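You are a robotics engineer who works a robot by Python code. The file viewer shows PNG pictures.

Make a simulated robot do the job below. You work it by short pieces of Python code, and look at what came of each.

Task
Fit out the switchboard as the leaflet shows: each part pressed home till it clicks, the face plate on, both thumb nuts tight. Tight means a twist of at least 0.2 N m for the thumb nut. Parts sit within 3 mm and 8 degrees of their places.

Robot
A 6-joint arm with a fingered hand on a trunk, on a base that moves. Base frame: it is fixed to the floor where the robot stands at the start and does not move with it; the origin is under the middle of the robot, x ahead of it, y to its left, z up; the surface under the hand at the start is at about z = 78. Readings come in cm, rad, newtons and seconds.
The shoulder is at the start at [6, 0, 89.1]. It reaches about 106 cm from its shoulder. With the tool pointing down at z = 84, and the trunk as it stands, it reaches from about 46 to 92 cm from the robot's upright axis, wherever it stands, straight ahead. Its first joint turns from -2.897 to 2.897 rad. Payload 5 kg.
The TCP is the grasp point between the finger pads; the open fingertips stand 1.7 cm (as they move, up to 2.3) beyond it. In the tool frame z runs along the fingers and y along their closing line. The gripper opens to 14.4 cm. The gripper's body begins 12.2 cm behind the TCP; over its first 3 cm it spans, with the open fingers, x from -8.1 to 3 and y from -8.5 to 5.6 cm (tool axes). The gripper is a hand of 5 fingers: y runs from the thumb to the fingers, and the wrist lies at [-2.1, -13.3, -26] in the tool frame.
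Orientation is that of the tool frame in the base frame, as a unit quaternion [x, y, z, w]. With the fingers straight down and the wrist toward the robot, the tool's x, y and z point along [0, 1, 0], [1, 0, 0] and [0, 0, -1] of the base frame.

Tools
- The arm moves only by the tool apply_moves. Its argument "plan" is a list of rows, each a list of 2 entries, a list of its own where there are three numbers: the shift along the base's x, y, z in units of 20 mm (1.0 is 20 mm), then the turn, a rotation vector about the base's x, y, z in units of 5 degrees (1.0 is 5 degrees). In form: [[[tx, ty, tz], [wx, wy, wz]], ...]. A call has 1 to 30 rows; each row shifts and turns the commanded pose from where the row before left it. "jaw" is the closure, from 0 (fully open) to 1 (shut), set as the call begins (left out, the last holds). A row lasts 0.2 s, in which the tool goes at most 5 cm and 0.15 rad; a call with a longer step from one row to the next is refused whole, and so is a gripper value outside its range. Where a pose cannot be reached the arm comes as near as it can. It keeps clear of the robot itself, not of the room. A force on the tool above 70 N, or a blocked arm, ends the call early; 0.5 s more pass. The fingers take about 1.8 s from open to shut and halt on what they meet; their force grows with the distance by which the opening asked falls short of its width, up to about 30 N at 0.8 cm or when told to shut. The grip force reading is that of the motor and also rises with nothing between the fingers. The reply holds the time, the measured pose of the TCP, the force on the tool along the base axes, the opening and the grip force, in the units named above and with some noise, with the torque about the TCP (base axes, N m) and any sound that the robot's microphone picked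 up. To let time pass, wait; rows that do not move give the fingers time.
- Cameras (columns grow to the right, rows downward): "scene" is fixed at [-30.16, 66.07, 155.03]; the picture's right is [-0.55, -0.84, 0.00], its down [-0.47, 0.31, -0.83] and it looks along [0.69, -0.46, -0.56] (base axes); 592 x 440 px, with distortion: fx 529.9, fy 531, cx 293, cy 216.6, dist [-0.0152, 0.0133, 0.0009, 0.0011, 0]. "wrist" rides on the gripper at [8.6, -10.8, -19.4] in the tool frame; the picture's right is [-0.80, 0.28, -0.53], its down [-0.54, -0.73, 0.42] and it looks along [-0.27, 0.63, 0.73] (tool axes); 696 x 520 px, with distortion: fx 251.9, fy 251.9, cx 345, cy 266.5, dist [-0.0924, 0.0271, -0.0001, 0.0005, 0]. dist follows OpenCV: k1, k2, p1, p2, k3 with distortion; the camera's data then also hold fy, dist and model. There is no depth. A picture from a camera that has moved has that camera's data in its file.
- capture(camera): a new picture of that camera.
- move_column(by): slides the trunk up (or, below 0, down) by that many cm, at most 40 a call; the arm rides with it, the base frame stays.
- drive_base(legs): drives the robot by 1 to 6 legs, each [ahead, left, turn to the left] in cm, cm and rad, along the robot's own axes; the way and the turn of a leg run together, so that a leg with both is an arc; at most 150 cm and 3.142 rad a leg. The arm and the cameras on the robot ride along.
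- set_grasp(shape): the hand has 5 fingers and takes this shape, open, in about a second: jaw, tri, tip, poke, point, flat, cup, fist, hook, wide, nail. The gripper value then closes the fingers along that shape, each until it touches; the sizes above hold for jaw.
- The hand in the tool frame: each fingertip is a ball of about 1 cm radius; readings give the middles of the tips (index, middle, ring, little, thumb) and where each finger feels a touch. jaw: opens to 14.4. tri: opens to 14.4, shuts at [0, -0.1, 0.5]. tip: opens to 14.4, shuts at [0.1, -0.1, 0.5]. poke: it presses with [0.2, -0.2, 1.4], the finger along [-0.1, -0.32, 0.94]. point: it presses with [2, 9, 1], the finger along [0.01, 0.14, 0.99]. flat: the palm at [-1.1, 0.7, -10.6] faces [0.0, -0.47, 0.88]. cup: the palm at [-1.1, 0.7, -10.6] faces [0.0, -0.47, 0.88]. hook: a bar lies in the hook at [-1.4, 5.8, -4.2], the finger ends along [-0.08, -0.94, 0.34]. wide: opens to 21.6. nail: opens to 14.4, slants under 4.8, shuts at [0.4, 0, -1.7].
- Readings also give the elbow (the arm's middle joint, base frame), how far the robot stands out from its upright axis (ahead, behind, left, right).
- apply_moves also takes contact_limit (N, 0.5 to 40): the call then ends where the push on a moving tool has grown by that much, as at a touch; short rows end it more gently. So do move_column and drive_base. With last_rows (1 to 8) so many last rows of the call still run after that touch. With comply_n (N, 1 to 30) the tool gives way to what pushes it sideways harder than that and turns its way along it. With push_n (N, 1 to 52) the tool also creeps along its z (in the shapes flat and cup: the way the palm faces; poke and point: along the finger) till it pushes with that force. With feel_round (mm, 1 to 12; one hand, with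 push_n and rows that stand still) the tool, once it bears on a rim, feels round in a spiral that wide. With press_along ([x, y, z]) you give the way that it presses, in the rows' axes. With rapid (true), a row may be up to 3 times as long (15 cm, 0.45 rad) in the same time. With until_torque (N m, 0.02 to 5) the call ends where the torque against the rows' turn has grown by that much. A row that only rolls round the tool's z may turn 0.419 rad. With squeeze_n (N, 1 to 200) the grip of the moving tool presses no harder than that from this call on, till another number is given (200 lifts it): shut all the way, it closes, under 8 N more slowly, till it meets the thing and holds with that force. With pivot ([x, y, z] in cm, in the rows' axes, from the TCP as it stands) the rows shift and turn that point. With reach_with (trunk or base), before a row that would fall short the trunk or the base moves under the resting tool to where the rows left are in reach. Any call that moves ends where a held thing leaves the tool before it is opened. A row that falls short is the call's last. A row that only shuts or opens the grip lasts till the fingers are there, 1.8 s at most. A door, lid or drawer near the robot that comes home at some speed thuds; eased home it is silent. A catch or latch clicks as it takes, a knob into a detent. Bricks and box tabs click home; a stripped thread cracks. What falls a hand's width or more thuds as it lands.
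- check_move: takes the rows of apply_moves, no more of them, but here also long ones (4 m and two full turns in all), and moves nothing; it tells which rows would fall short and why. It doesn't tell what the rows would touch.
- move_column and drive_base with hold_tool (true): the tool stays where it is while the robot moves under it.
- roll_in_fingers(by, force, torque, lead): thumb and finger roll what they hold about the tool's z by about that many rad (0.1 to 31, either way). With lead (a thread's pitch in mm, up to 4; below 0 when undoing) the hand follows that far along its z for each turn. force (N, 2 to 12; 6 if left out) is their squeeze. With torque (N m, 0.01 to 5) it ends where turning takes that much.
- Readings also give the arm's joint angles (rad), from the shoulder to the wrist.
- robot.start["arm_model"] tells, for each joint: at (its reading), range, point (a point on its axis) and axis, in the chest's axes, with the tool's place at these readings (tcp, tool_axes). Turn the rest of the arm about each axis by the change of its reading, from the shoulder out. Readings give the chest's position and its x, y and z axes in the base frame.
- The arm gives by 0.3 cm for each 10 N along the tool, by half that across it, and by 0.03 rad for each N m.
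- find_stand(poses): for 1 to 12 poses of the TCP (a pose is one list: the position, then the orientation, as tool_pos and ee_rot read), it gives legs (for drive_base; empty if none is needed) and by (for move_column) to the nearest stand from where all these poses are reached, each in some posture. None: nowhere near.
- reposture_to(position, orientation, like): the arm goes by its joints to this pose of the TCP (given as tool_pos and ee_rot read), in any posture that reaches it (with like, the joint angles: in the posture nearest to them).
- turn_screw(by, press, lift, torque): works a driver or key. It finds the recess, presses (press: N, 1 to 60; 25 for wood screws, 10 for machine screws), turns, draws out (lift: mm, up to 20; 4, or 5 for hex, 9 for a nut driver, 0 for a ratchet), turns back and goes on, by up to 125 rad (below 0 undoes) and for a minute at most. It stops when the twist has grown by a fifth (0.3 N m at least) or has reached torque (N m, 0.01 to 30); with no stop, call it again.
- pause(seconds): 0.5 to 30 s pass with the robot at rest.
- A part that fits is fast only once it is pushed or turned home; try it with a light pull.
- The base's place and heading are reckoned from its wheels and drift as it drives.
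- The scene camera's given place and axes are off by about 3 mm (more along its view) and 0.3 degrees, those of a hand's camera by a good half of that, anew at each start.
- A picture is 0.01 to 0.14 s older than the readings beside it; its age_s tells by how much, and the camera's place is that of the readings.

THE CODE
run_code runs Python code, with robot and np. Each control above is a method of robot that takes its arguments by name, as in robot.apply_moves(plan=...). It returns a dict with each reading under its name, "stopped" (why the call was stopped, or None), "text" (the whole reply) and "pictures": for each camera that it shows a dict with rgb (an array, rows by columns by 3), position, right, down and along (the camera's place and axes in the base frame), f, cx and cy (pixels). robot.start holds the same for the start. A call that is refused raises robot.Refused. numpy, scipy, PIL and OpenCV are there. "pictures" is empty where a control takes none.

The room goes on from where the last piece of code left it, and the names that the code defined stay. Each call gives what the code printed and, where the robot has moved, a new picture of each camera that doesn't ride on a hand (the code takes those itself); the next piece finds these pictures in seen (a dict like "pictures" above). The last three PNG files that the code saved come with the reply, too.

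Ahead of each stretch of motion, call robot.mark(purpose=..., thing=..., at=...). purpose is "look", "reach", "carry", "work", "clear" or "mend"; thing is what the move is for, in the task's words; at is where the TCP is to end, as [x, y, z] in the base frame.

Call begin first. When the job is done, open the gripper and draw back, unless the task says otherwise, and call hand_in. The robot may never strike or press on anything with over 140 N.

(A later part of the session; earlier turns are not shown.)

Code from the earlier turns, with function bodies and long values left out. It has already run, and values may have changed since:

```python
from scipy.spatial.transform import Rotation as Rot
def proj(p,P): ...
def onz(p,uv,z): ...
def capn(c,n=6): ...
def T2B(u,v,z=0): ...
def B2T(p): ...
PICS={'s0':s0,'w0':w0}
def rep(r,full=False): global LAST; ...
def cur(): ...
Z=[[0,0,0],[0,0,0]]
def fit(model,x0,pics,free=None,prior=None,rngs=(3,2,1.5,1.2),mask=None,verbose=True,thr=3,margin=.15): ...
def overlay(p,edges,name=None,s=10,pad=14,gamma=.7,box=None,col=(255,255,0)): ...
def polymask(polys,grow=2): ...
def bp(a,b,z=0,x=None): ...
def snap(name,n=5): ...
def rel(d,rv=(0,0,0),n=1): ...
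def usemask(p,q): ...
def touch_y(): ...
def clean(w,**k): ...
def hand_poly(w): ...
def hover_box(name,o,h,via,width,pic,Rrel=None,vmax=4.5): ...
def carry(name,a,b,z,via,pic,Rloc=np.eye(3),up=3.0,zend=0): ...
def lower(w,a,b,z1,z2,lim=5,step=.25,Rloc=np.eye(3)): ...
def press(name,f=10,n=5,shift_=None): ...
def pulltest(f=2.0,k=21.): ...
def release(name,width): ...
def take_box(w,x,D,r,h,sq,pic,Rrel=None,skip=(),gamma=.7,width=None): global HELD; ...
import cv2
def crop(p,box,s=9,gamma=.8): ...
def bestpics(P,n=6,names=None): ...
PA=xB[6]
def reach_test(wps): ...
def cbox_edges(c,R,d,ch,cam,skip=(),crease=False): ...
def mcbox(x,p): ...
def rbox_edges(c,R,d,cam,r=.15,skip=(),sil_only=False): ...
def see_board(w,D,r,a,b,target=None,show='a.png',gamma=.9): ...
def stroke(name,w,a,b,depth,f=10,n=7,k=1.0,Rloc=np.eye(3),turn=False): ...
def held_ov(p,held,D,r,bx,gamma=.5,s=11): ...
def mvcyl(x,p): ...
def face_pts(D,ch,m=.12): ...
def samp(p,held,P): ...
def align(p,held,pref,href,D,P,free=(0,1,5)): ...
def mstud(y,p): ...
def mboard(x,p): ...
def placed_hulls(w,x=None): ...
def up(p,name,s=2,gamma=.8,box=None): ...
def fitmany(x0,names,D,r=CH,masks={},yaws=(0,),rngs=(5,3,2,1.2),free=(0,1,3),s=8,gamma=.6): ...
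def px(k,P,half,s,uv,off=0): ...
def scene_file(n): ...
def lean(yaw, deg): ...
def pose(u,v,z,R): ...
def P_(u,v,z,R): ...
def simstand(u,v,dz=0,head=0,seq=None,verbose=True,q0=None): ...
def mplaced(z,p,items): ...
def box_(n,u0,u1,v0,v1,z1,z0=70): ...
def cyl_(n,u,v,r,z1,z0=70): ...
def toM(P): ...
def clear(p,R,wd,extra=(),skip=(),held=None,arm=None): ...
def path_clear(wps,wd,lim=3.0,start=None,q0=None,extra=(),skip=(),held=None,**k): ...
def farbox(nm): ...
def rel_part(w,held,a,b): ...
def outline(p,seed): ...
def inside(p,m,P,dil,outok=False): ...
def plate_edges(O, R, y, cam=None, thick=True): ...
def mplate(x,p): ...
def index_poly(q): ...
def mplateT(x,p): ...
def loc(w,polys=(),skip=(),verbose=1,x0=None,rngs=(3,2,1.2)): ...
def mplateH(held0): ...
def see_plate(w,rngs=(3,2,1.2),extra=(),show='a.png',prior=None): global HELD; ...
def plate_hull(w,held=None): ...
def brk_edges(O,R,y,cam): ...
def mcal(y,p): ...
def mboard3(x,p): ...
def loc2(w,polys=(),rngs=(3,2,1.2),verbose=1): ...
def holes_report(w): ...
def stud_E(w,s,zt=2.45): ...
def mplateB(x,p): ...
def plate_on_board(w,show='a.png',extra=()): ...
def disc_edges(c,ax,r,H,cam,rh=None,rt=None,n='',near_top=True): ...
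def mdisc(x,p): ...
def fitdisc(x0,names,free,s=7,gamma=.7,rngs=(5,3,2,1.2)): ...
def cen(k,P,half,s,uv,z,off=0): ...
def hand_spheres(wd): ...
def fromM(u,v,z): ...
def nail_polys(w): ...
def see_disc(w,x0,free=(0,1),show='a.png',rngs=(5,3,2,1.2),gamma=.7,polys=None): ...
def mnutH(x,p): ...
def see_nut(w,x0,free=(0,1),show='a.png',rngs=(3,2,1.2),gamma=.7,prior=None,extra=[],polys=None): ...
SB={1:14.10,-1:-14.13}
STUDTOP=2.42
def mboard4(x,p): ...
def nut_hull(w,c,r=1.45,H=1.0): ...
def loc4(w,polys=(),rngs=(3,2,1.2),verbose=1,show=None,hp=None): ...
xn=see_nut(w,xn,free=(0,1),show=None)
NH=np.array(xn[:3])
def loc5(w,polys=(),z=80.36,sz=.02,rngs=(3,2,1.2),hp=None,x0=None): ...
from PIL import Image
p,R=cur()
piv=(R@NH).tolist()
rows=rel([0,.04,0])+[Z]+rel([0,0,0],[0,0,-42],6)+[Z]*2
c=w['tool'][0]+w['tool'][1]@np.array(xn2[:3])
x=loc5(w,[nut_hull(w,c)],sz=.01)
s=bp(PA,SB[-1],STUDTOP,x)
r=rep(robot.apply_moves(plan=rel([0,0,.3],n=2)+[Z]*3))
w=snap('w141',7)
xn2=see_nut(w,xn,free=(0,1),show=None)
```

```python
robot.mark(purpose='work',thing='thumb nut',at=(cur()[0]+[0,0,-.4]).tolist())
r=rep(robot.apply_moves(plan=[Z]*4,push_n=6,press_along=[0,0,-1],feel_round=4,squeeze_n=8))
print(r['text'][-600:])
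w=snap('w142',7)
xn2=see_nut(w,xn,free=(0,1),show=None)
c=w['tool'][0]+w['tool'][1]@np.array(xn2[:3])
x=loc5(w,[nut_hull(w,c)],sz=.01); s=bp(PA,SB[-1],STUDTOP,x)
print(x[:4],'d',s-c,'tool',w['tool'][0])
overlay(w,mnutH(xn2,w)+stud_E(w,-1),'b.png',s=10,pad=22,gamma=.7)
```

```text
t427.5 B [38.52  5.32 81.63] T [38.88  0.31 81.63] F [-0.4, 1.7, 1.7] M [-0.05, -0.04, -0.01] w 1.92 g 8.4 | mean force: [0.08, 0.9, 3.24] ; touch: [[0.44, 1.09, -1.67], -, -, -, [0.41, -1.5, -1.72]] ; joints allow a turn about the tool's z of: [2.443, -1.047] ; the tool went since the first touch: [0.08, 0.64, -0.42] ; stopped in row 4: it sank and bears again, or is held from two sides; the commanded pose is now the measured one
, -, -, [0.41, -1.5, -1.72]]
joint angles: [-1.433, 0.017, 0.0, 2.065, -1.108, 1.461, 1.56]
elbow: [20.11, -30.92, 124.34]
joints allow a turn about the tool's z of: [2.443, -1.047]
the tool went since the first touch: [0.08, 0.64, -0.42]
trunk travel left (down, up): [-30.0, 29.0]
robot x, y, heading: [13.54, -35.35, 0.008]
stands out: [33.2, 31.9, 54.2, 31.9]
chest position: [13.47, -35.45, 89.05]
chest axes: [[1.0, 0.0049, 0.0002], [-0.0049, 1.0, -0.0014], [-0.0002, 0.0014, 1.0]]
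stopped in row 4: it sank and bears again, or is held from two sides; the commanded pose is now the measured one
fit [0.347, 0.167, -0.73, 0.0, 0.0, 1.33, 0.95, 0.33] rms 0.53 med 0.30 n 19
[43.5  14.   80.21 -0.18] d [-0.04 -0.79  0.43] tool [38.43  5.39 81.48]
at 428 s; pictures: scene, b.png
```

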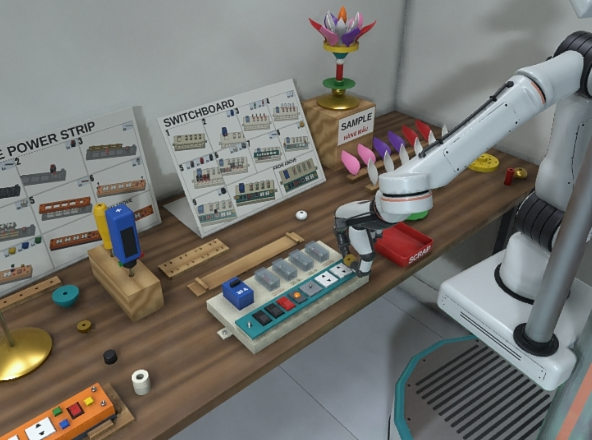

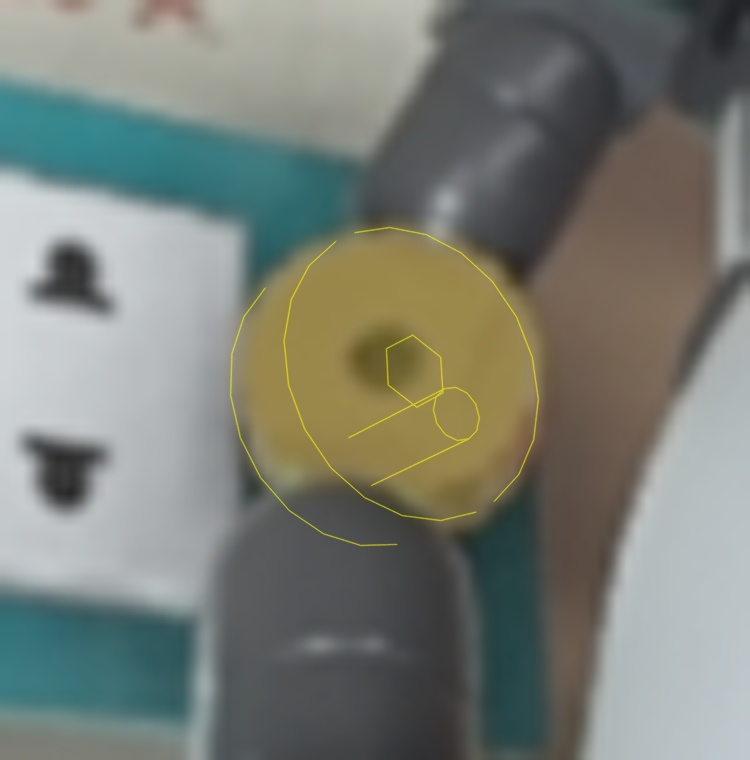

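```python
best=None
for t in (-35,-25,25,35):
    x0=np.array(xn,float).copy(); 
    for k in (3,4):
        x1=x0.copy(); x1[k]=t
        E=mnutH(x1,w); print(k,t,proj(w,[np.mean([e[1] for e in E if e[0]==E[-1][0]],0)]).round(1), end=' | ')
    print()
ims=[]
for nm in ['w135','w138','w140','w142']:
    q=PICS[nm]; pc=proj(q,[q['tool'][0]+q['tool'][1]@(NH+[0,0,-.5])])[0]
    x0,y0=int(pc[0])-22,int(pc[1])-22
    im=(255*(q['rgb'][y0:y0+44,x0:x0+44]/255.)**.7).astype(np.uint8)
    ims.append(cv2.resize(im,None,fx=11,fy=11,interpolation=cv2.INTER_CUBIC))
Image.fromarray(np.vstack([np.hstack(ims[:2]),np.hstack(ims[2:])])).save('a.png')
```

```text
3 -35 [[347.4 314.7]] | 4 -35 [[340.1 311.9]] | 
3 -25 [[346.6 313.1]] | 4 -25 [[341.5 311.2]] | 
3 25 [[347.  307.5]] | 4 25 [[351.  311.9]] | 
3 35 [[347.  306.5]] | 4 35 [[352.4 312.8]] |
at 428 s; pictures: a.png
```

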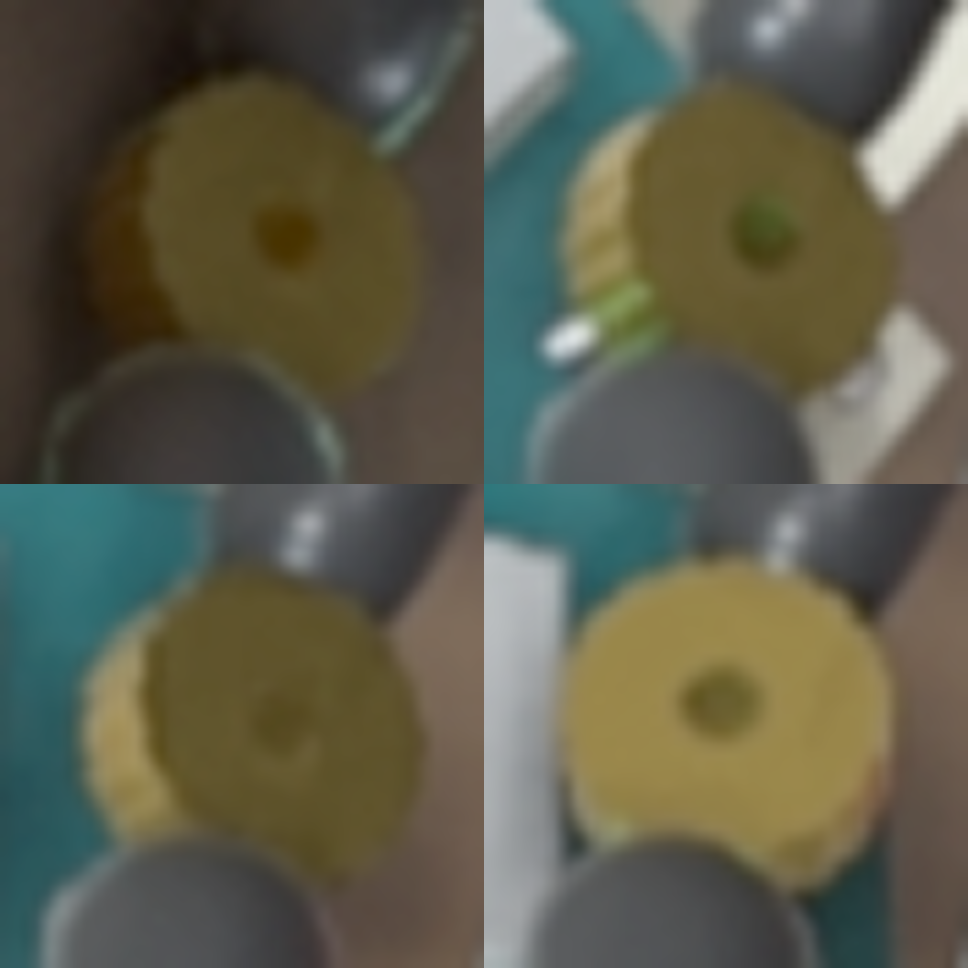

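```python
res=[]
for ty in (-25,-35,-45):
    ax=Rot.from_rotvec(np.radians([0,ty,0])).apply([0,0,-1.])
    for top in ([.55,.2,-1.75],[.45,.15,-1.75]):
        x0=np.array(xn,float).copy(); x0[4]=ty; x0[:3]=np.array(top)-ax*.95
        x=see_nut(w,x0,free=(0,1,3,4),show=None); res.append(x)
xt=res[2]
overlay(w,mnutH(xt,w)+stud_E(w,-1),'b.png',s=10,pad=22,gamma=.7)
for x in res:
    ax=Rot.from_rotvec(np.radians([x[3],x[4],0])).apply([0,0,-1.]); print(x[:5].round(2),'mid',(x[:3]+ax*.475).round(2),'top',(x[:3]+ax*.95).round(2))
```

```text
fit [0.168, -0.008, -0.889, 4.265, -32.038, 1.33, 0.95, 0.33] rms 0.34 med 0.17 n 41
fit [0.194, 0.068, -0.889, -1.776, -27.673, 1.33, 0.95, 0.33] rms 0.46 med 0.30 n 30
fit [0.139, 0.098, -0.972, -1.857, -34.882, 1.33, 0.95, 0.33] rms 0.36 med 0.12 n 37
fit [0.136, 0.102, -0.972, -2.073, -35.016, 1.33, 0.95, 0.33] rms 0.36 med 0.17 n 34
fit [0.133, 0.13, -1.078, -7.711, -38.673, 1.33, 0.95, 0.33] rms 0.41 med 0.18 n 37
fit [0.113, 0.175, -1.078, -9.817, -39.686, 1.33, 0.95, 0.33] rms 0.42 med 0.20 n 36
[  0.17  -0.01  -0.89   4.27 -32.04] mid [ 0.42  0.03 -1.29] top [ 0.67  0.06 -1.69]
[  0.19   0.07  -0.89  -1.78 -27.67] mid [ 0.41  0.05 -1.31] top [ 0.63  0.04 -1.73]
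[  0.14   0.1   -0.97  -1.86 -34.88] mid [ 0.41  0.08 -1.36] top [ 0.68  0.07 -1.75]
[  0.14   0.1   -0.97  -2.07 -35.02] mid [ 0.41  0.09 -1.36] top [ 0.68  0.07 -1.75]
[  0.13   0.13  -1.08  -7.71 -38.67] mid [ 0.43  0.07 -1.45] top [ 0.72  0.01 -1.81]
[  0.11   0.17  -1.08  -9.82 -39.69] mid [ 0.41  0.1  -1.44] top [ 0.72  0.03 -1.8 ]
at 428 s; pictures: b.png
```

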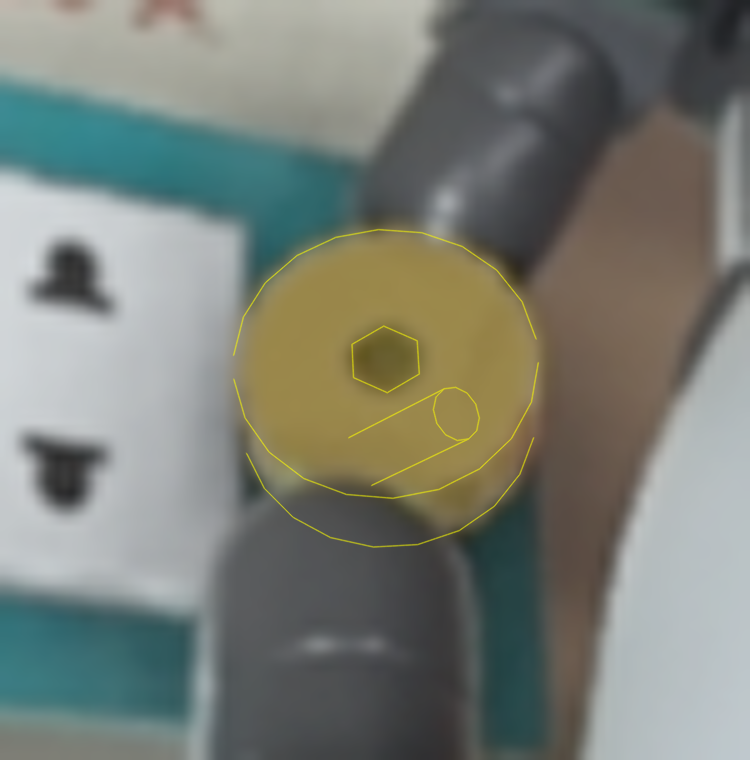

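```python
sc=capn('scene',9)
ims=[]
def cropat(q,P,h=20,s=12,g=.7):
    pc=proj(q,[P])[0]; x0,y0=int(pc[0])-h,int(pc[1])-h
    if x0<0 or y0<0 or x0+2*h>q['rgb'].shape[1] or y0+2*h>q['rgb'].shape[0]: return None
    im=(255*(q['rgb'][y0:y0+2*h,x0:x0+2*h]/255.)**g).astype(np.uint8)
    return cv2.resize(im,None,fx=s,fy=s,interpolation=cv2.INTER_CUBIC)
im=(255*(sc['rgb'][305:375,65:135]/255.)**.7).astype(np.uint8)
Image.fromarray(cv2.resize(im,None,fx=12,fy=12,interpolation=cv2.INTER_CUBIC)).save('a.png')
```

```text
at 428 s; pictures: a.png
```

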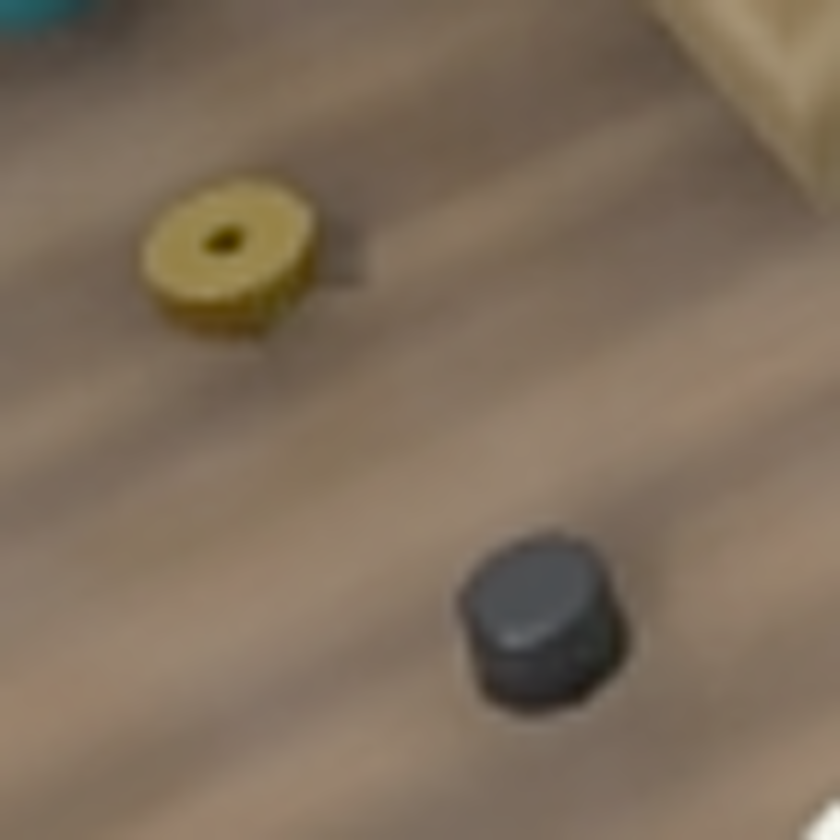

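```python
PL=T2B(62.0,51.9,78.7); PR=T2B(48.0,-40.4,78.7)
for nm,P in (('L',PL),('R',PR)):
    L=bestpics(P,40); ims=[]
    for d,k,uv in L:
        v=P-PICS[k]['position']; el=np.degrees(np.arcsin(-v[2]/np.linalg.norm(v)))
        print(nm,k,d,uv,round(el))
    L=L[:12]
    for d,k,uv in L:
        im=cropat(PICS[k],P,h=20,s=7)
        if im is not None: im=im.copy(); cv2.putText(im,k,(3,14),0,.5,(255,255,255),1); ims.append(im)
    while len(ims)%4: ims.append(np.zeros_like(ims[0]))
    Image.fromarray(np.vstack([np.hstack(ims[i:i+4]) for i in range(0,len(ims),4)])).save('a.png' if nm=='L' else 'b.png')
```

```text
L w44 27.3 [56.0, 232.0] 57
L w66 29.4 [408.0, 419.0] 45
L w65 31.4 [390.0, 421.0] 49
L w18 38.2 [169.0, 98.0] 34
L w17 38.3 [170.0, 95.0] 34
L w20 38.3 [169.0, 96.0] 34
L w12 38.5 [170.0, 101.0] 34
L w13 38.5 [170.0, 102.0] 34
L w11 38.6 [170.0, 100.0] 34
L w19 38.6 [167.0, 102.0] 35
L w16 38.9 [167.0, 104.0] 36
L w10 39.0 [168.0, 104.0] 36
L w9 39.0 [168.0, 104.0] 36
L w14 39.1 [170.0, 106.0] 35
L w8 39.2 [169.0, 109.0] 37
L w15 39.7 [166.0, 112.0] 36
L w7 41.8 [166.0, 139.0] 41
L w23 42.2 [366.0, 162.0] 28
L w61 42.8 [110.0, 66.0] 33
L w59 42.9 [110.0, 62.0] 33
L w60 42.9 [110.0, 62.0] 32
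L w25 43.0 [360.0, 170.0] 30
L w26 43.0 [360.0, 170.0] 30
L w62 43.0 [109.0, 65.0] 33
L w22 43.2 [354.0, 175.0] 31
L w32 43.2 [115.0, 66.0] 33
L w33 43.2 [117.0, 66.0] 33
L w64 43.2 [121.0, 65.0] 32
L w38 43.3 [120.0, 67.0] 33
L w39 43.4 [120.0, 68.0] 33
L w40 43.4 [120.0, 67.0] 33
L w41 43.6 [122.0, 73.0] 33
L w42 43.6 [123.0, 71.0] 33
L w63 43.6 [112.0, 74.0] 34
L w31 43.8 [118.0, 75.0] 34
L w43 43.8 [121.0, 77.0] 34
L w36 44.1 [122.0, 80.0] 34
L w27 44.2 [352.0, 181.0] 33
L w35 44.2 [123.0, 78.0] 34
L w58 44.2 [125.0, 80.0] 34
R w135 22.6 [348.0, 321.0] 53
R w134 22.8 [348.0, 322.0] 53
R w133 23.2 [343.0, 322.0] 54
R w132 23.6 [341.0, 324.0] 54
R w136 24.5 [336.0, 327.0] 56
R w131 25.3 [333.0, 326.0] 56
R w75 25.9 [249.0, 231.0] 54
R w74 28.0 [243.0, 240.0] 57
R w1 49.2 [132.0, 397.0] 84
R w2 49.2 [132.0, 397.0] 84
R w97 52.8 [449.0, 465.0] 38
R w139 54.6 [546.0, 491.0] 25
R w137 54.9 [540.0, 490.0] 26
R w138 54.9 [540.0, 490.0] 26
R w0 58.2 [348.0, 403.0] 57
R w6 62.6 [452.0, 496.0] 32
R w13 79.5 [567.0, 478.0] 16
R w12 79.6 [565.0, 476.0] 16
R w11 79.7 [559.0, 478.0] 16
R w17 79.8 [558.0, 474.0] 16
R w18 79.8 [562.0, 473.0] 16
R w20 79.8 [560.0, 472.0] 16
R w14 79.9 [555.0, 478.0] 16
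R w10 80.0 [551.0, 476.0] 17
R w15 80.0 [549.0, 478.0] 17
R w19 80.0 [555.0, 472.0] 16
R w9 80.0 [551.0, 476.0] 17
R w16 80.2 [550.0, 473.0] 16
R w8 80.2 [552.0, 477.0] 17
R w7 82.2 [527.0, 471.0] 20
at 428 s; pictures: a.png, b.png
```

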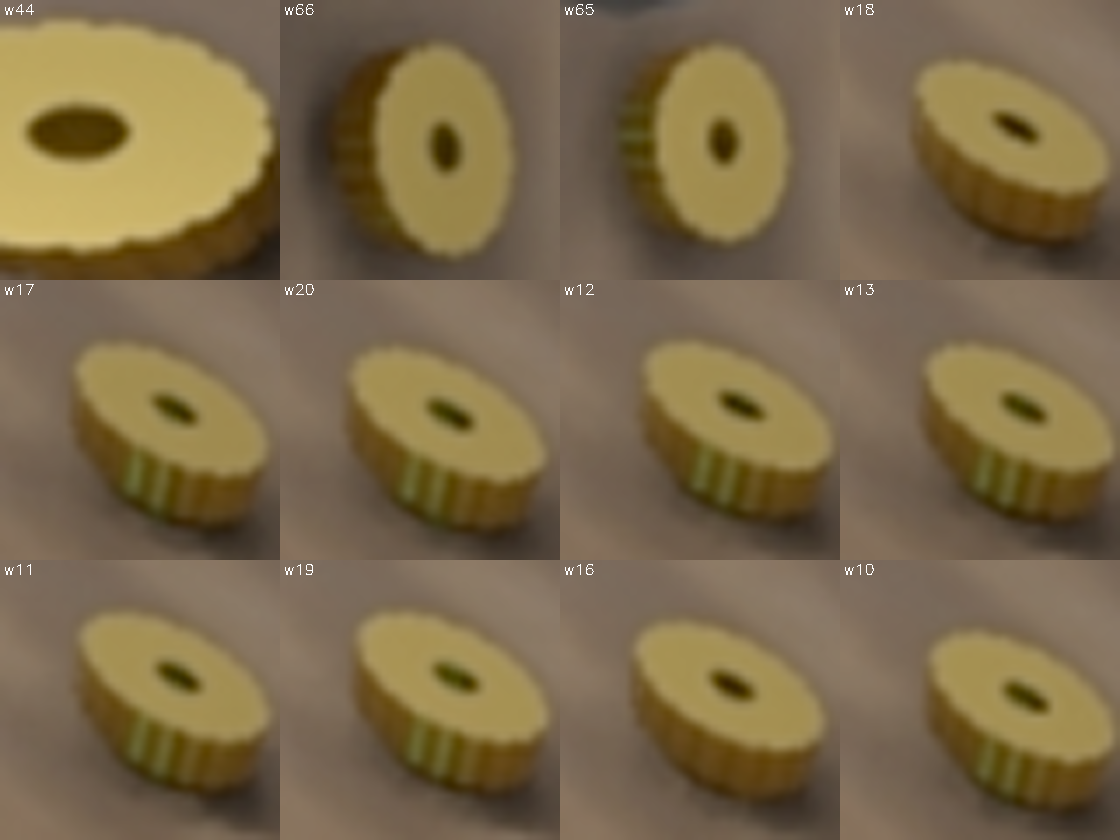

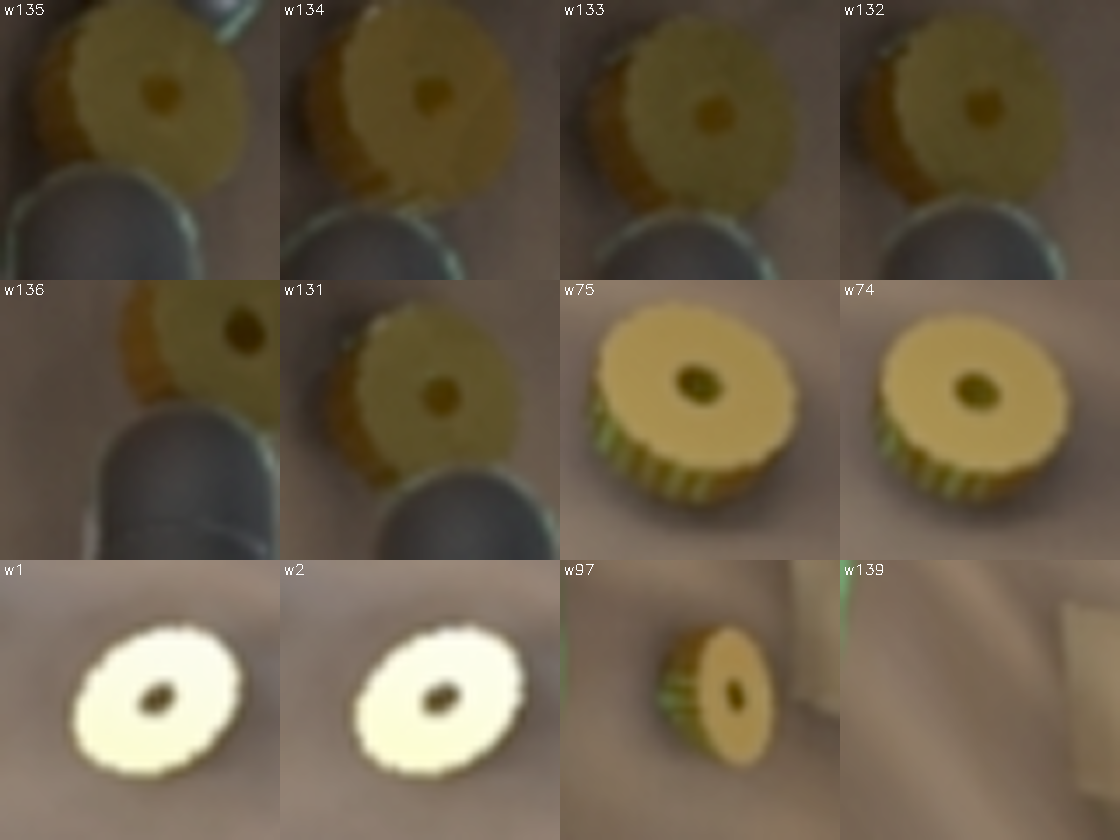

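```python
ims=[]
for k,P in [('w23',PL),('w25',PL),('w22',PL),('w61',PL),('w32',PL),('w97',PR),('w6',PR),('w13',PR),('w12',PR),('w17',PR),('w20',PR),('w7',PR)]:
    im=cropat(PICS[k],P,h=18,s=8)
    if im is not None: im=im.copy(); cv2.putText(im,k,(3,14),0,.5,(255,255,255),1); ims.append(im)
while len(ims)%4: ims.append(np.zeros_like(ims[0]))
Image.fromarray(np.vstack([np.hstack(ims[i:i+4]) for i in range(0,len(ims),4)])).save('a.png')
def holepx(q,P,h=25):
    pc=proj(q,[P])[0]; x0,y0=max(0,int(pc[0])-h),max(0,int(pc[1])-h)
    im=q['rgb'][y0:y0+2*h,x0:x0+2*h].astype(float); s=4
    im=cv2.resize(im,None,fx=s,fy=s,interpolation=cv2.INTER_CUBIC)
    m=((im[...,1]-im[...,2])>35)&(im[...,1]>.82*im[...,0])&(im[...,1]>.72*np.percentile(im[...,1][(im[...,1]-im[...,2])>35],90))
    cs,hi=cv2.findContours(m.astype(np.uint8),cv2.RETR_CCOMP,cv2.CHAIN_APPROX_NONE)
    big=max(range(len(cs)),key=lambda i:cv2.contourArea(cs[i]))
    hs=[i for i in range(len(cs)) if hi[0][i][3]==big]
    if not hs: return None
    hh=max(hs,key=lambda i:cv2.contourArea(cs[i])); M=cv2.moments(cs[hh])
    return np.array([x0+(M['m10']/M['m00']+.5)/s-.5,y0+(M['m01']/M['m00']+.5)/s-.5])
obs=[]
for k in ['w44','w66','w65','w18','w20','w12','w7','w23','w25','w22','w61','w32','w38']:
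    try: u=holepx(PICS[k],PL+[0,0,.5])
    except Exception as e: u=None
    if u is not None: obs.append((k,u)); print(k,u, [B2T(onz(PICS[k],u,z)).ravel()[:2].round(2) for z in (79.07,79.6)],B2T(PICS[k]['position']).round(0))
```

```text
w44 [ 45.69 229.4 ] [array([61.71, 52.14]), array([61.56, 51.81])] [ 56.  38. 102.]
w66 [411.04 419.6 ] [array([62.02, 51.88]), array([61.51, 51.74])] [ 42.  46. 100.]
w65 [391.81 420.65] [array([61.98, 51.97]), array([61.52, 51.84])] [ 42.  46. 102.]
w18 [172.65  94.71] [array([62.38, 51.81]), array([61.69, 51.4 ])] [ 35.  35. 100.]
w20 [171.93  93.83] [array([62.21, 51.73]), array([61.53, 51.32])] [ 35.  35. 100.]
w12 [174.39  97.55] [array([62.49, 51.79]), array([61.8 , 51.37])] [ 35.  35. 100.]
w7 [168.87 136.15] [array([62.29, 51.81]), array([61.75, 51.5 ])] [ 35.  36. 106.]
w23 [381.17 143.29] [array([62.77, 59.99]), array([62.64, 58.74])] [58. 15. 98.]
w25 [375.99 150.2 ] [array([62.88, 60.14]), array([62.75, 59.01])] [ 58.  15. 100.]
w61 [105.06  55.85] [array([62.46, 52.71]), array([61.85, 52.09])] [ 36.  26. 102.]
w32 [112.23  58.85] [array([62.22, 52.34]), array([61.63, 51.73])] [ 37.  26. 102.]
w38 [113.67  59.43] [array([62.04, 52.53]), array([61.45, 51.92])] [ 36.  26. 102.]
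at 428 s; pictures: a.png
```

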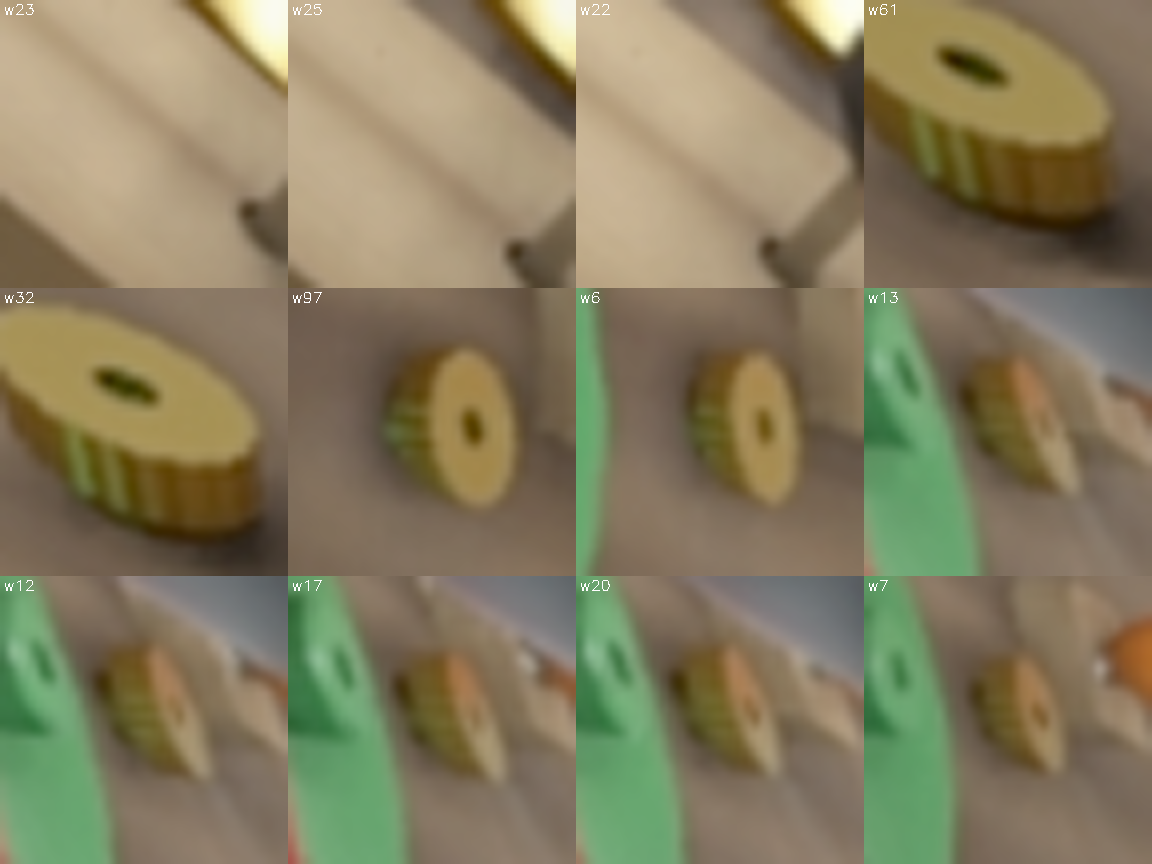

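```python
NR,NHH,NC_=1.30,0.93,0.57
def nax(x): return Rot.from_rotvec(np.radians([x[3],x[4],0])).apply([0,0,-1.])
def mnut2(x,p):
    P,R=p['tool']; ax=R@nax(x); return disc_edges(P+R@x[:3]-ax*NHH/2,ax,NR,NHH,p['position'],rh=.31)
def see_nut2(w,x0,free=(0,2,4),show=None,prior=None,rngs=(3,2,1.2),extra=[],verbose=1):
    q=clean(w); q['mask']=polymask(nail_polys(w),1)
    x=fit(mnut2,np.array(x0,float),[q],free=free,mask=usemask,rngs=rngs,verbose=verbose,margin=.02,prior=prior)
    if show: overlay(w,mnut2(x,q)+extra,show,s=10,pad=22,gamma=.7)
    return x
for nm in ['w136','w138','w139','w140','w141']:
    print(nm,end=' '); see_nut2(PICS[nm],[.48,-.08,-1.76,0,0],free=(0,2,4))
for nm in ['w138','w141']:
    print(nm,end=' '); see_nut2(PICS[nm],[.48,-.08,-1.76,0,0],free=(0,1,2,3,4))
xq=see_nut2(w,[.54,-.08,-1.65,0,-35],free=(0,2,4),show='b.png',extra=stud_E(w,-1))
see_nut2(w,xq,free=(0,1,2,3,4))
P,R=w['tool']; print('stud in tool',R.T@(bp(PA,SB[-1],STUDTOP,w['xB'])-P))
for sz in (.12,.01):
    x=loc5(w,[nut_hull(w,P+R@[.5,-.08,-1.2])],sz=sz); print(x[:4],R.T@(bp(PA,SB[-1],STUDTOP,x)-P))
```

```text
w136 fit [0.418, -0.08, -1.773, 0.0, -3.08] rms 0.35 med 0.18 n 34
w138 fit [0.46, -0.08, -1.692, 0.0, 1.275] rms 0.33 med 0.22 n 36
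w139 fit [0.458, -0.08, -1.718, 0.0, 0.945] rms 0.30 med 0.20 n 35
w140 fit [0.425, -0.08, -1.72, 0.0, -2.183] rms 0.25 med 0.07 n 36
w141 fit [0.44, -0.08, -1.677, 0.0, -0.041] rms 0.28 med 0.18 n 37
w138 fit [0.26, 0.193, -1.208, 0.98, 0.818] rms 0.27 med 0.16 n 36
w141 fit [0.342, 0.045, -1.442, 0.981, -0.269] rms 0.22 med 0.11 n 41
fit [0.514, -0.08, -1.572, 0.0, -34.481] rms 0.38 med 0.20 n 34
fit [0.682, -0.279, -1.958, -2.679, -36.733] rms 0.34 med 0.22 n 36
stud in tool [-0.42  0.32 -1.16]
[43.5  14.   80.2  -0.19] [-0.42  0.32 -1.15]
[43.5  14.   80.21 -0.18] [-0.42  0.32 -1.16]
at 428 s; pictures: b.png
```

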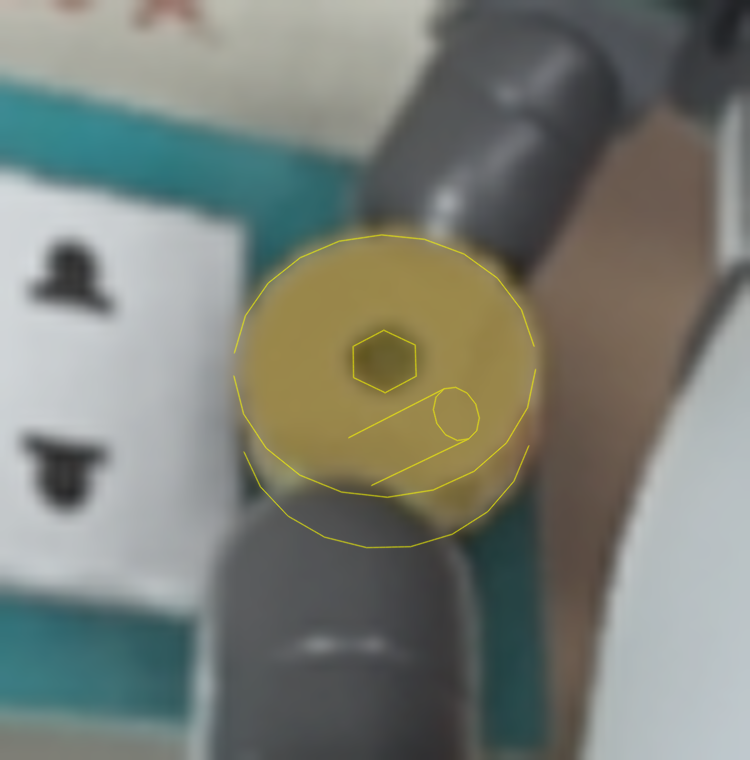

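```python
p,R=cur(); st=np.array([-.42,.32,-1.16]); tgt=np.array([.53+.88,-.08,-.25])
d=R@(st-tgt); print(d)
robot.mark(purpose='mend',thing='thumb nut',at=(p+d).tolist())
r=rep(robot.apply_moves(plan=rel([0,0,.6])+rel([d[0]*.15,d[1]*.15,d[2]-.55])+rel([d[0]*.85,d[1]*.85,-.05],n=2),squeeze_n=6))
def nutstate(name,x0,show='b.png',s=-1,free=(0,2,4)):
    global w
    w=snap(name,7); P,R=w['tool']
    x=loc5(w,[nut_hull(w,P+R@[.5,-.08,-1.2])],sz=.15); st=R.T@(bp(PA,SB[s],STUDTOP,x)-P)
    xq=see_nut2(w,x0,free=free,show=show,extra=stud_E(w,s))
    print('board',x[:4],'stud in tool',st,'rel nut mid',st-xq[:3]); return xq,st
xq,st=nutstate('w143',xq)
```

```text
[-0.06 -1.87  0.91]
t428.7 B [38.46  3.31 82.57] T [38.57 -1.67 82.57] F [-0.4, 0.4, 0.3] M [0.02, 0.01, -0.02] w 1.93 g 6.4 | touch: [[0.3, 1.12, -1.62], -, -, -, [0.39, -1.37, -1.64]] ; joints allow a turn about the tool's z of: [2.443, -1.047]
fit [0.521, -0.08, -1.736, 0.0, -25.113] rms 0.24 med 0.18 n 35
board [43.63 13.94 80.35 -0.12] stud in tool [ 1.45 -0.02 -0.32] rel nut mid [0.93 0.06 1.42]
at 429 s; pictures: scene, b.png
```

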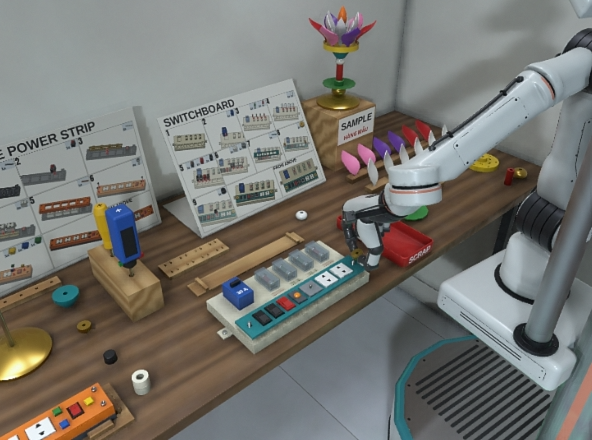

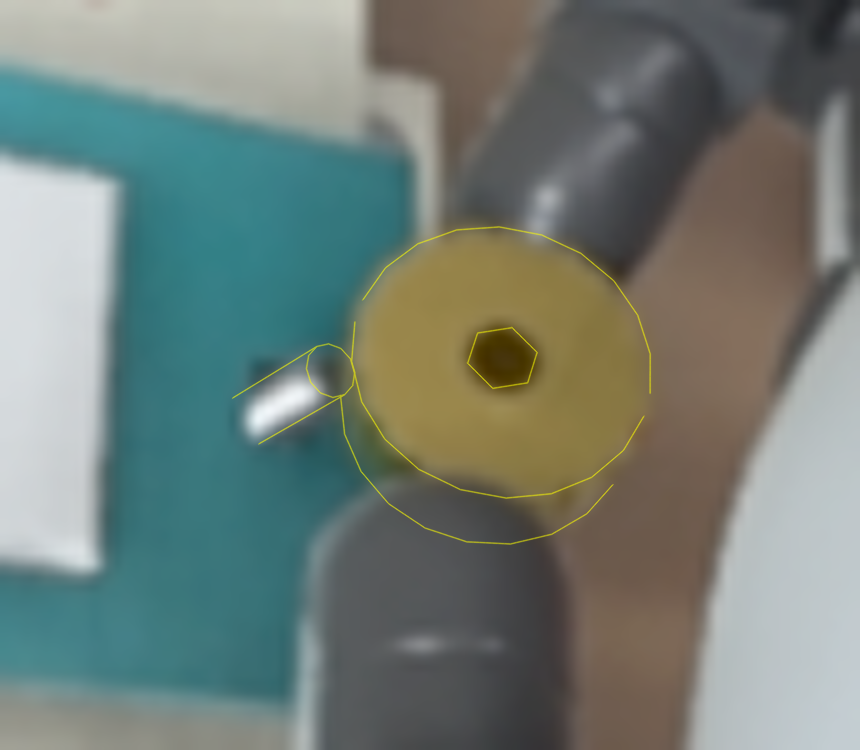

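```python
p,R=cur(); d=R@np.array([-.2,.05,1.15])
robot.mark(purpose='mend',thing='thumb nut',at=(p+d).tolist())
r=rep(robot.apply_moves(plan=rel(R@[-.05,.05,.4])+rel(R@[-.15,0,.75],n=3)+[Z]*2))
xq,st=nutstate('w144',[.46,-.08,-1.72,0,2])
```

```text
t430.6 B [38.55  3.13 81.29] T [38.63 -1.86 81.29] F [-0.6, -0.4, 2.1] M [0.04, -0.01, -0.01] w 1.96 g 5.8 | mean force: [-0.26, -0.13, 1.16] ; touch: [[0.32, 1.08, -1.58], -, -, -, [0.46, -1.44, -1.74]] ; joints allow a turn about the tool's z of: [2.443, -1.047]
fit [0.446, -0.08, -1.881, 0.0, 5.686] rms 0.34 med 0.17 n 32
board [43.68 13.94 80.46 -0.2 ] stud in tool [ 1.62 -0.19 -1.51] rel nut mid [ 1.18 -0.11  0.37]
at 431 s; pictures: scene, b.png
```

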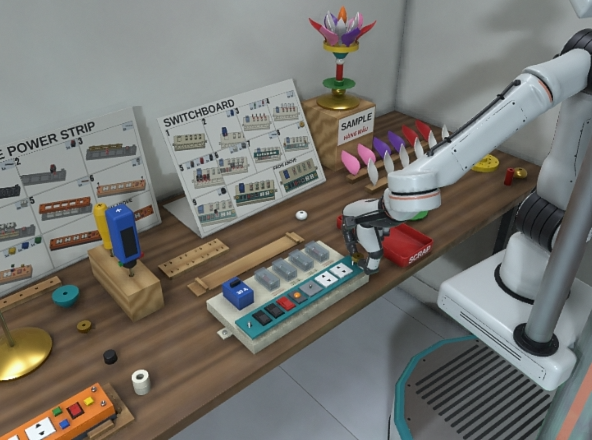

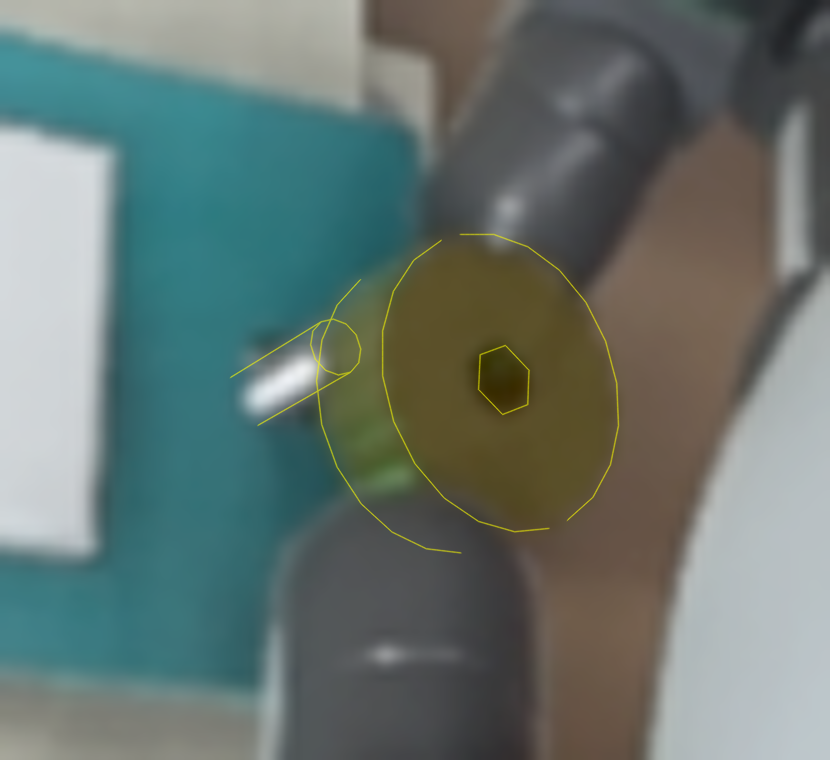

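```python
p,R=cur(); tgt=np.array([.45,-.08,-.52]); d=R@(st-tgt); print(d)
robot.mark(purpose='carry',thing='thumb nut',at=(p+d).tolist())
r=rep(robot.apply_moves(plan=rel([0,0,.75])+rel([d[0]*.25,d[1]*.25,d[2]-.7])+rel([d[0]*.75,d[1]*.75,0],n=2)))
xq,st=nutstate('w145',[.46,-.08,-1.78,0,-1])
print(see_nut2(w,xq,free=(0,2,3,4)))
```

```text
[0.18 1.17 0.99]
t431.9 B [38.7   4.44 82.31] T [38.95 -0.58 82.31] F [0.0, -1.3, 1.3] M [0.0, -0.05, 0.0] w 1.97 g 6.1 | touch: [[0.37, 1.1, -1.7], -, -, -, [0.38, -1.46, -1.75]] ; joints allow a turn about the tool's z of: [2.443, -1.047]
fit [0.463, -0.08, -1.679, 0.0, -8.415] rms 0.48 med 0.37 n 19
board [43.66 14.   80.38 -0.16] stud in tool [ 0.44 -0.06 -0.48] rel nut mid [-0.02  0.02  1.2 ]
fit [0.462, -0.08, -1.531, -23.596, -19.375] rms 0.41 med 0.19 n 30
[  0.46  -0.08  -1.53 -23.6  -19.38]
at 432 s; pictures: scene, b.png
```

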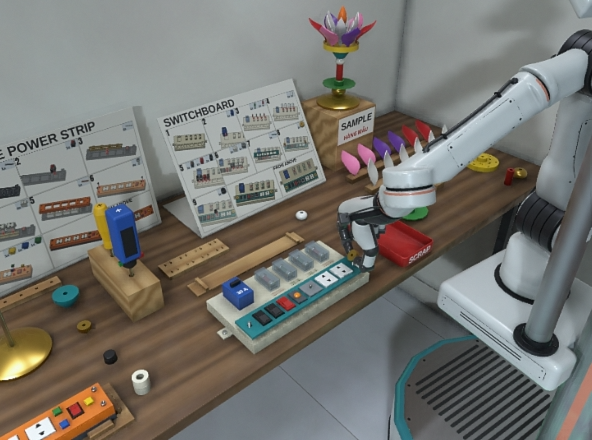

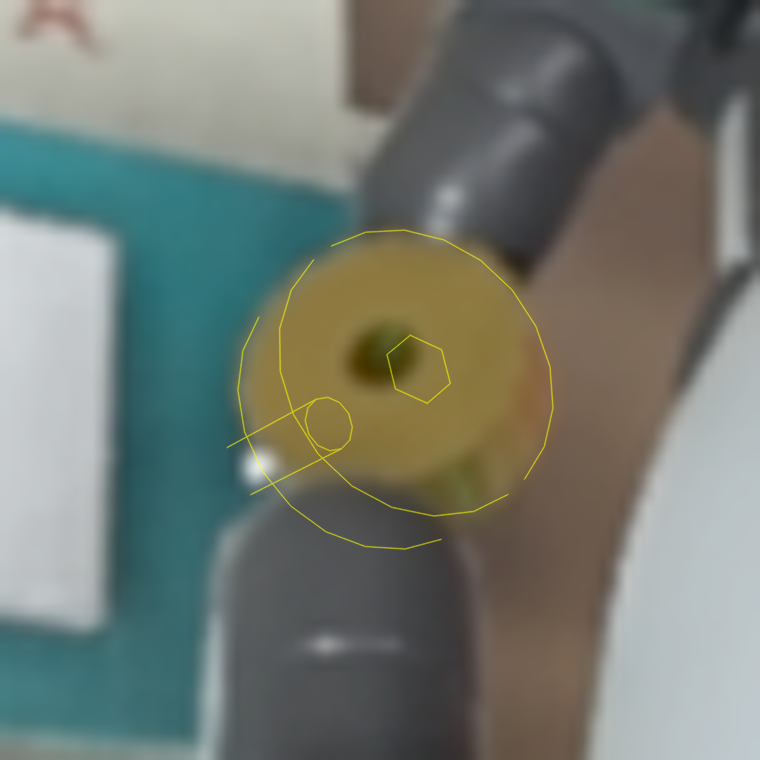

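```python
for ty in (-40,-50):
    xq=see_nut2(w,[.55,-.08,-1.65,0,ty],free=(0,2,4))
    x2=see_nut2(w,xq,free=(0,2,3,4),show='b.png',extra=stud_E(w,-1))
for nm in ['w136','w138','w140','w141','w142','w143','w144','w145']:
    t=PICS[nm]['tips']; print(nm,t[0],t[4],round(np.linalg.norm(t[0]-t[4]),2))
ims=[]
for nm in ['w141','w142','w143','w144','w145']:
    q=PICS[nm]; ims.append(cropat(q,q['tool'][0]+q['tool'][1]@[.45,-.08,-1.75],h=25,s=7))
sc=seen['scene']; pc=proj(sc,[cur()[0]+[0,0,1.5]])[0]; x0,y0=int(pc[0])-17,int(pc[1])-17
sc=capn('scene',9); ims.append(cv2.resize((255*(sc['rgb'][y0:y0+35,x0:x0+35]/255.)**.7).astype(np.uint8),None,fx=10,fy=10,interpolation=cv2.INTER_CUBIC))
Image.fromarray(np.vstack([np.hstack(ims[:3]),np.hstack(ims[3:])])).save('a.png')
```

```text
fit [0.475, -0.08, -1.688, 0.0, -49.747] rms 0.18 med 0.10 n 40
fit [0.484, -0.08, -1.725, -1.289, -50.616] rms 0.14 med 0.07 n 36
fit [0.478, -0.08, -1.698, 0.0, -49.842] rms 0.17 med 0.08 n 40
fit [0.488, -0.08, -1.728, -1.596, -50.564] rms 0.14 med 0.08 n 38
w136 [ 0.36  1.99 -1.61] [ 0.26 -2.34 -1.85] 4.34
w138 [ 0.36  1.99 -1.61] [ 0.26 -2.34 -1.85] 4.34
w140 [ 0.42  1.77 -1.75] [ 0.21 -2.37 -1.8 ] 4.15
w141 [ 0.44  1.88 -1.73] [ 0.21 -2.37 -1.8 ] 4.26
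w142 [ 0.43  1.81 -1.67] [ 0.4  -2.3  -1.65] 4.11
w143 [ 0.38  1.9  -1.61] [ 0.31 -2.27 -1.78] 4.17
w144 [ 0.38  1.9  -1.61] [ 0.31 -2.27 -1.78] 4.17
w145 [ 0.38  1.9  -1.61] [ 0.31 -2.27 -1.78] 4.17
at 432 s; pictures: b.png, a.png
```

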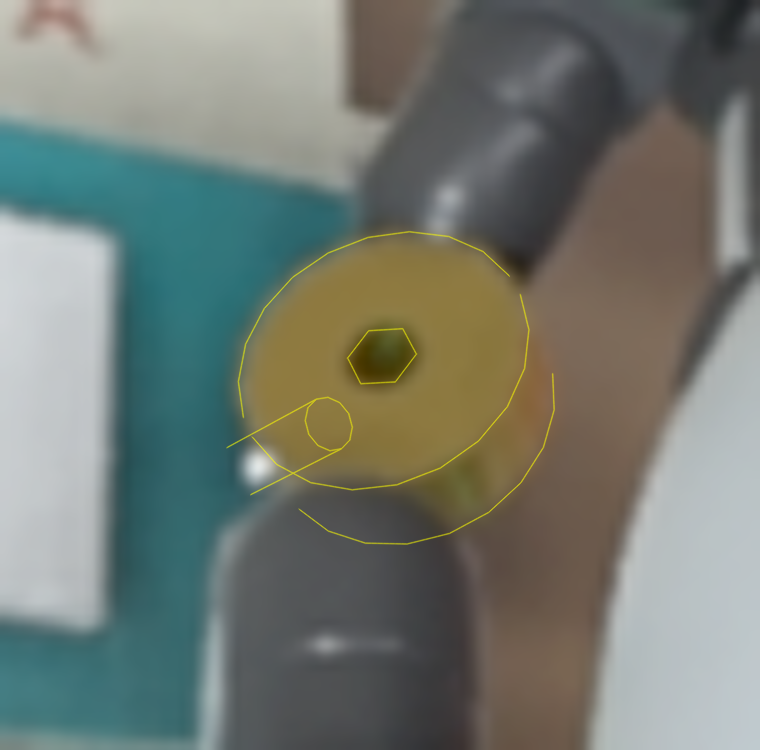

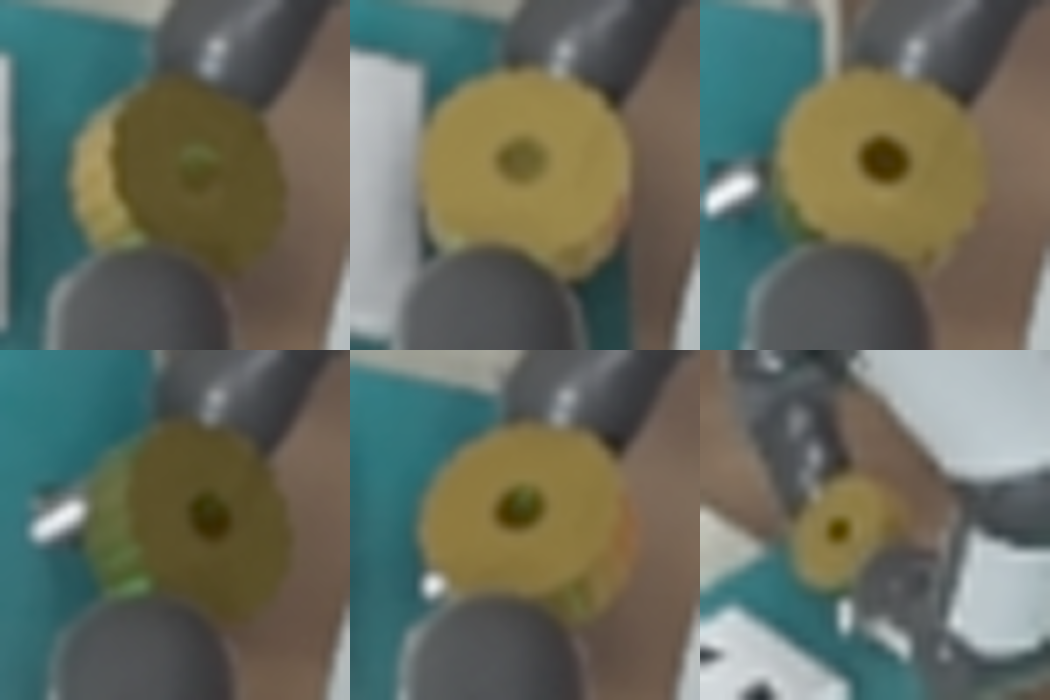

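```python
p,R=cur(); path=np.array([[-.04,1.22],[.35,1.32],[.7,1.27],[.9,1.03],[1.08,.82],[1.2,.58],[1.25,.35],[1.27,.12]])
rows=[]
for a,b in zip(path[:-1],path[1:]):
    dd=b-a; rows+=rel(R@[-dd[0],0,-dd[1]])
robot.mark(purpose='mend',thing='thumb nut',at=(p+R@[-1.31,0,1.1]).tolist())
r=rep(robot.apply_moves(plan=rows+[Z]*2))
xq,st=nutstate('w146',[.46,-.08,-1.8,0,6])
```

```text
t433.7 B [38.42  3.17 81.23] T [38.51 -1.8  81.23] F [-0.2, -0.2, 1.5] M [0.03, -0.03, 0.01] w 2.0 g 6.4 | mean force: [0.34, -0.8, 1.78] ; touch: [[0.38, 1.11, -1.6], -, -, -, [0.32, -1.37, -1.79]] ; joints allow a turn about the tool's z of: [2.443, -1.047]
fit [0.478, -0.08, -1.94, 0.0, 11.767] rms 0.25 med 0.17 n 29
board [43.61 13.94 80.45 -0.15] stud in tool [ 1.72 -0.03 -1.6 ] rel nut mid [1.25 0.05 0.34]
at 434 s; pictures: scene, b.png
```

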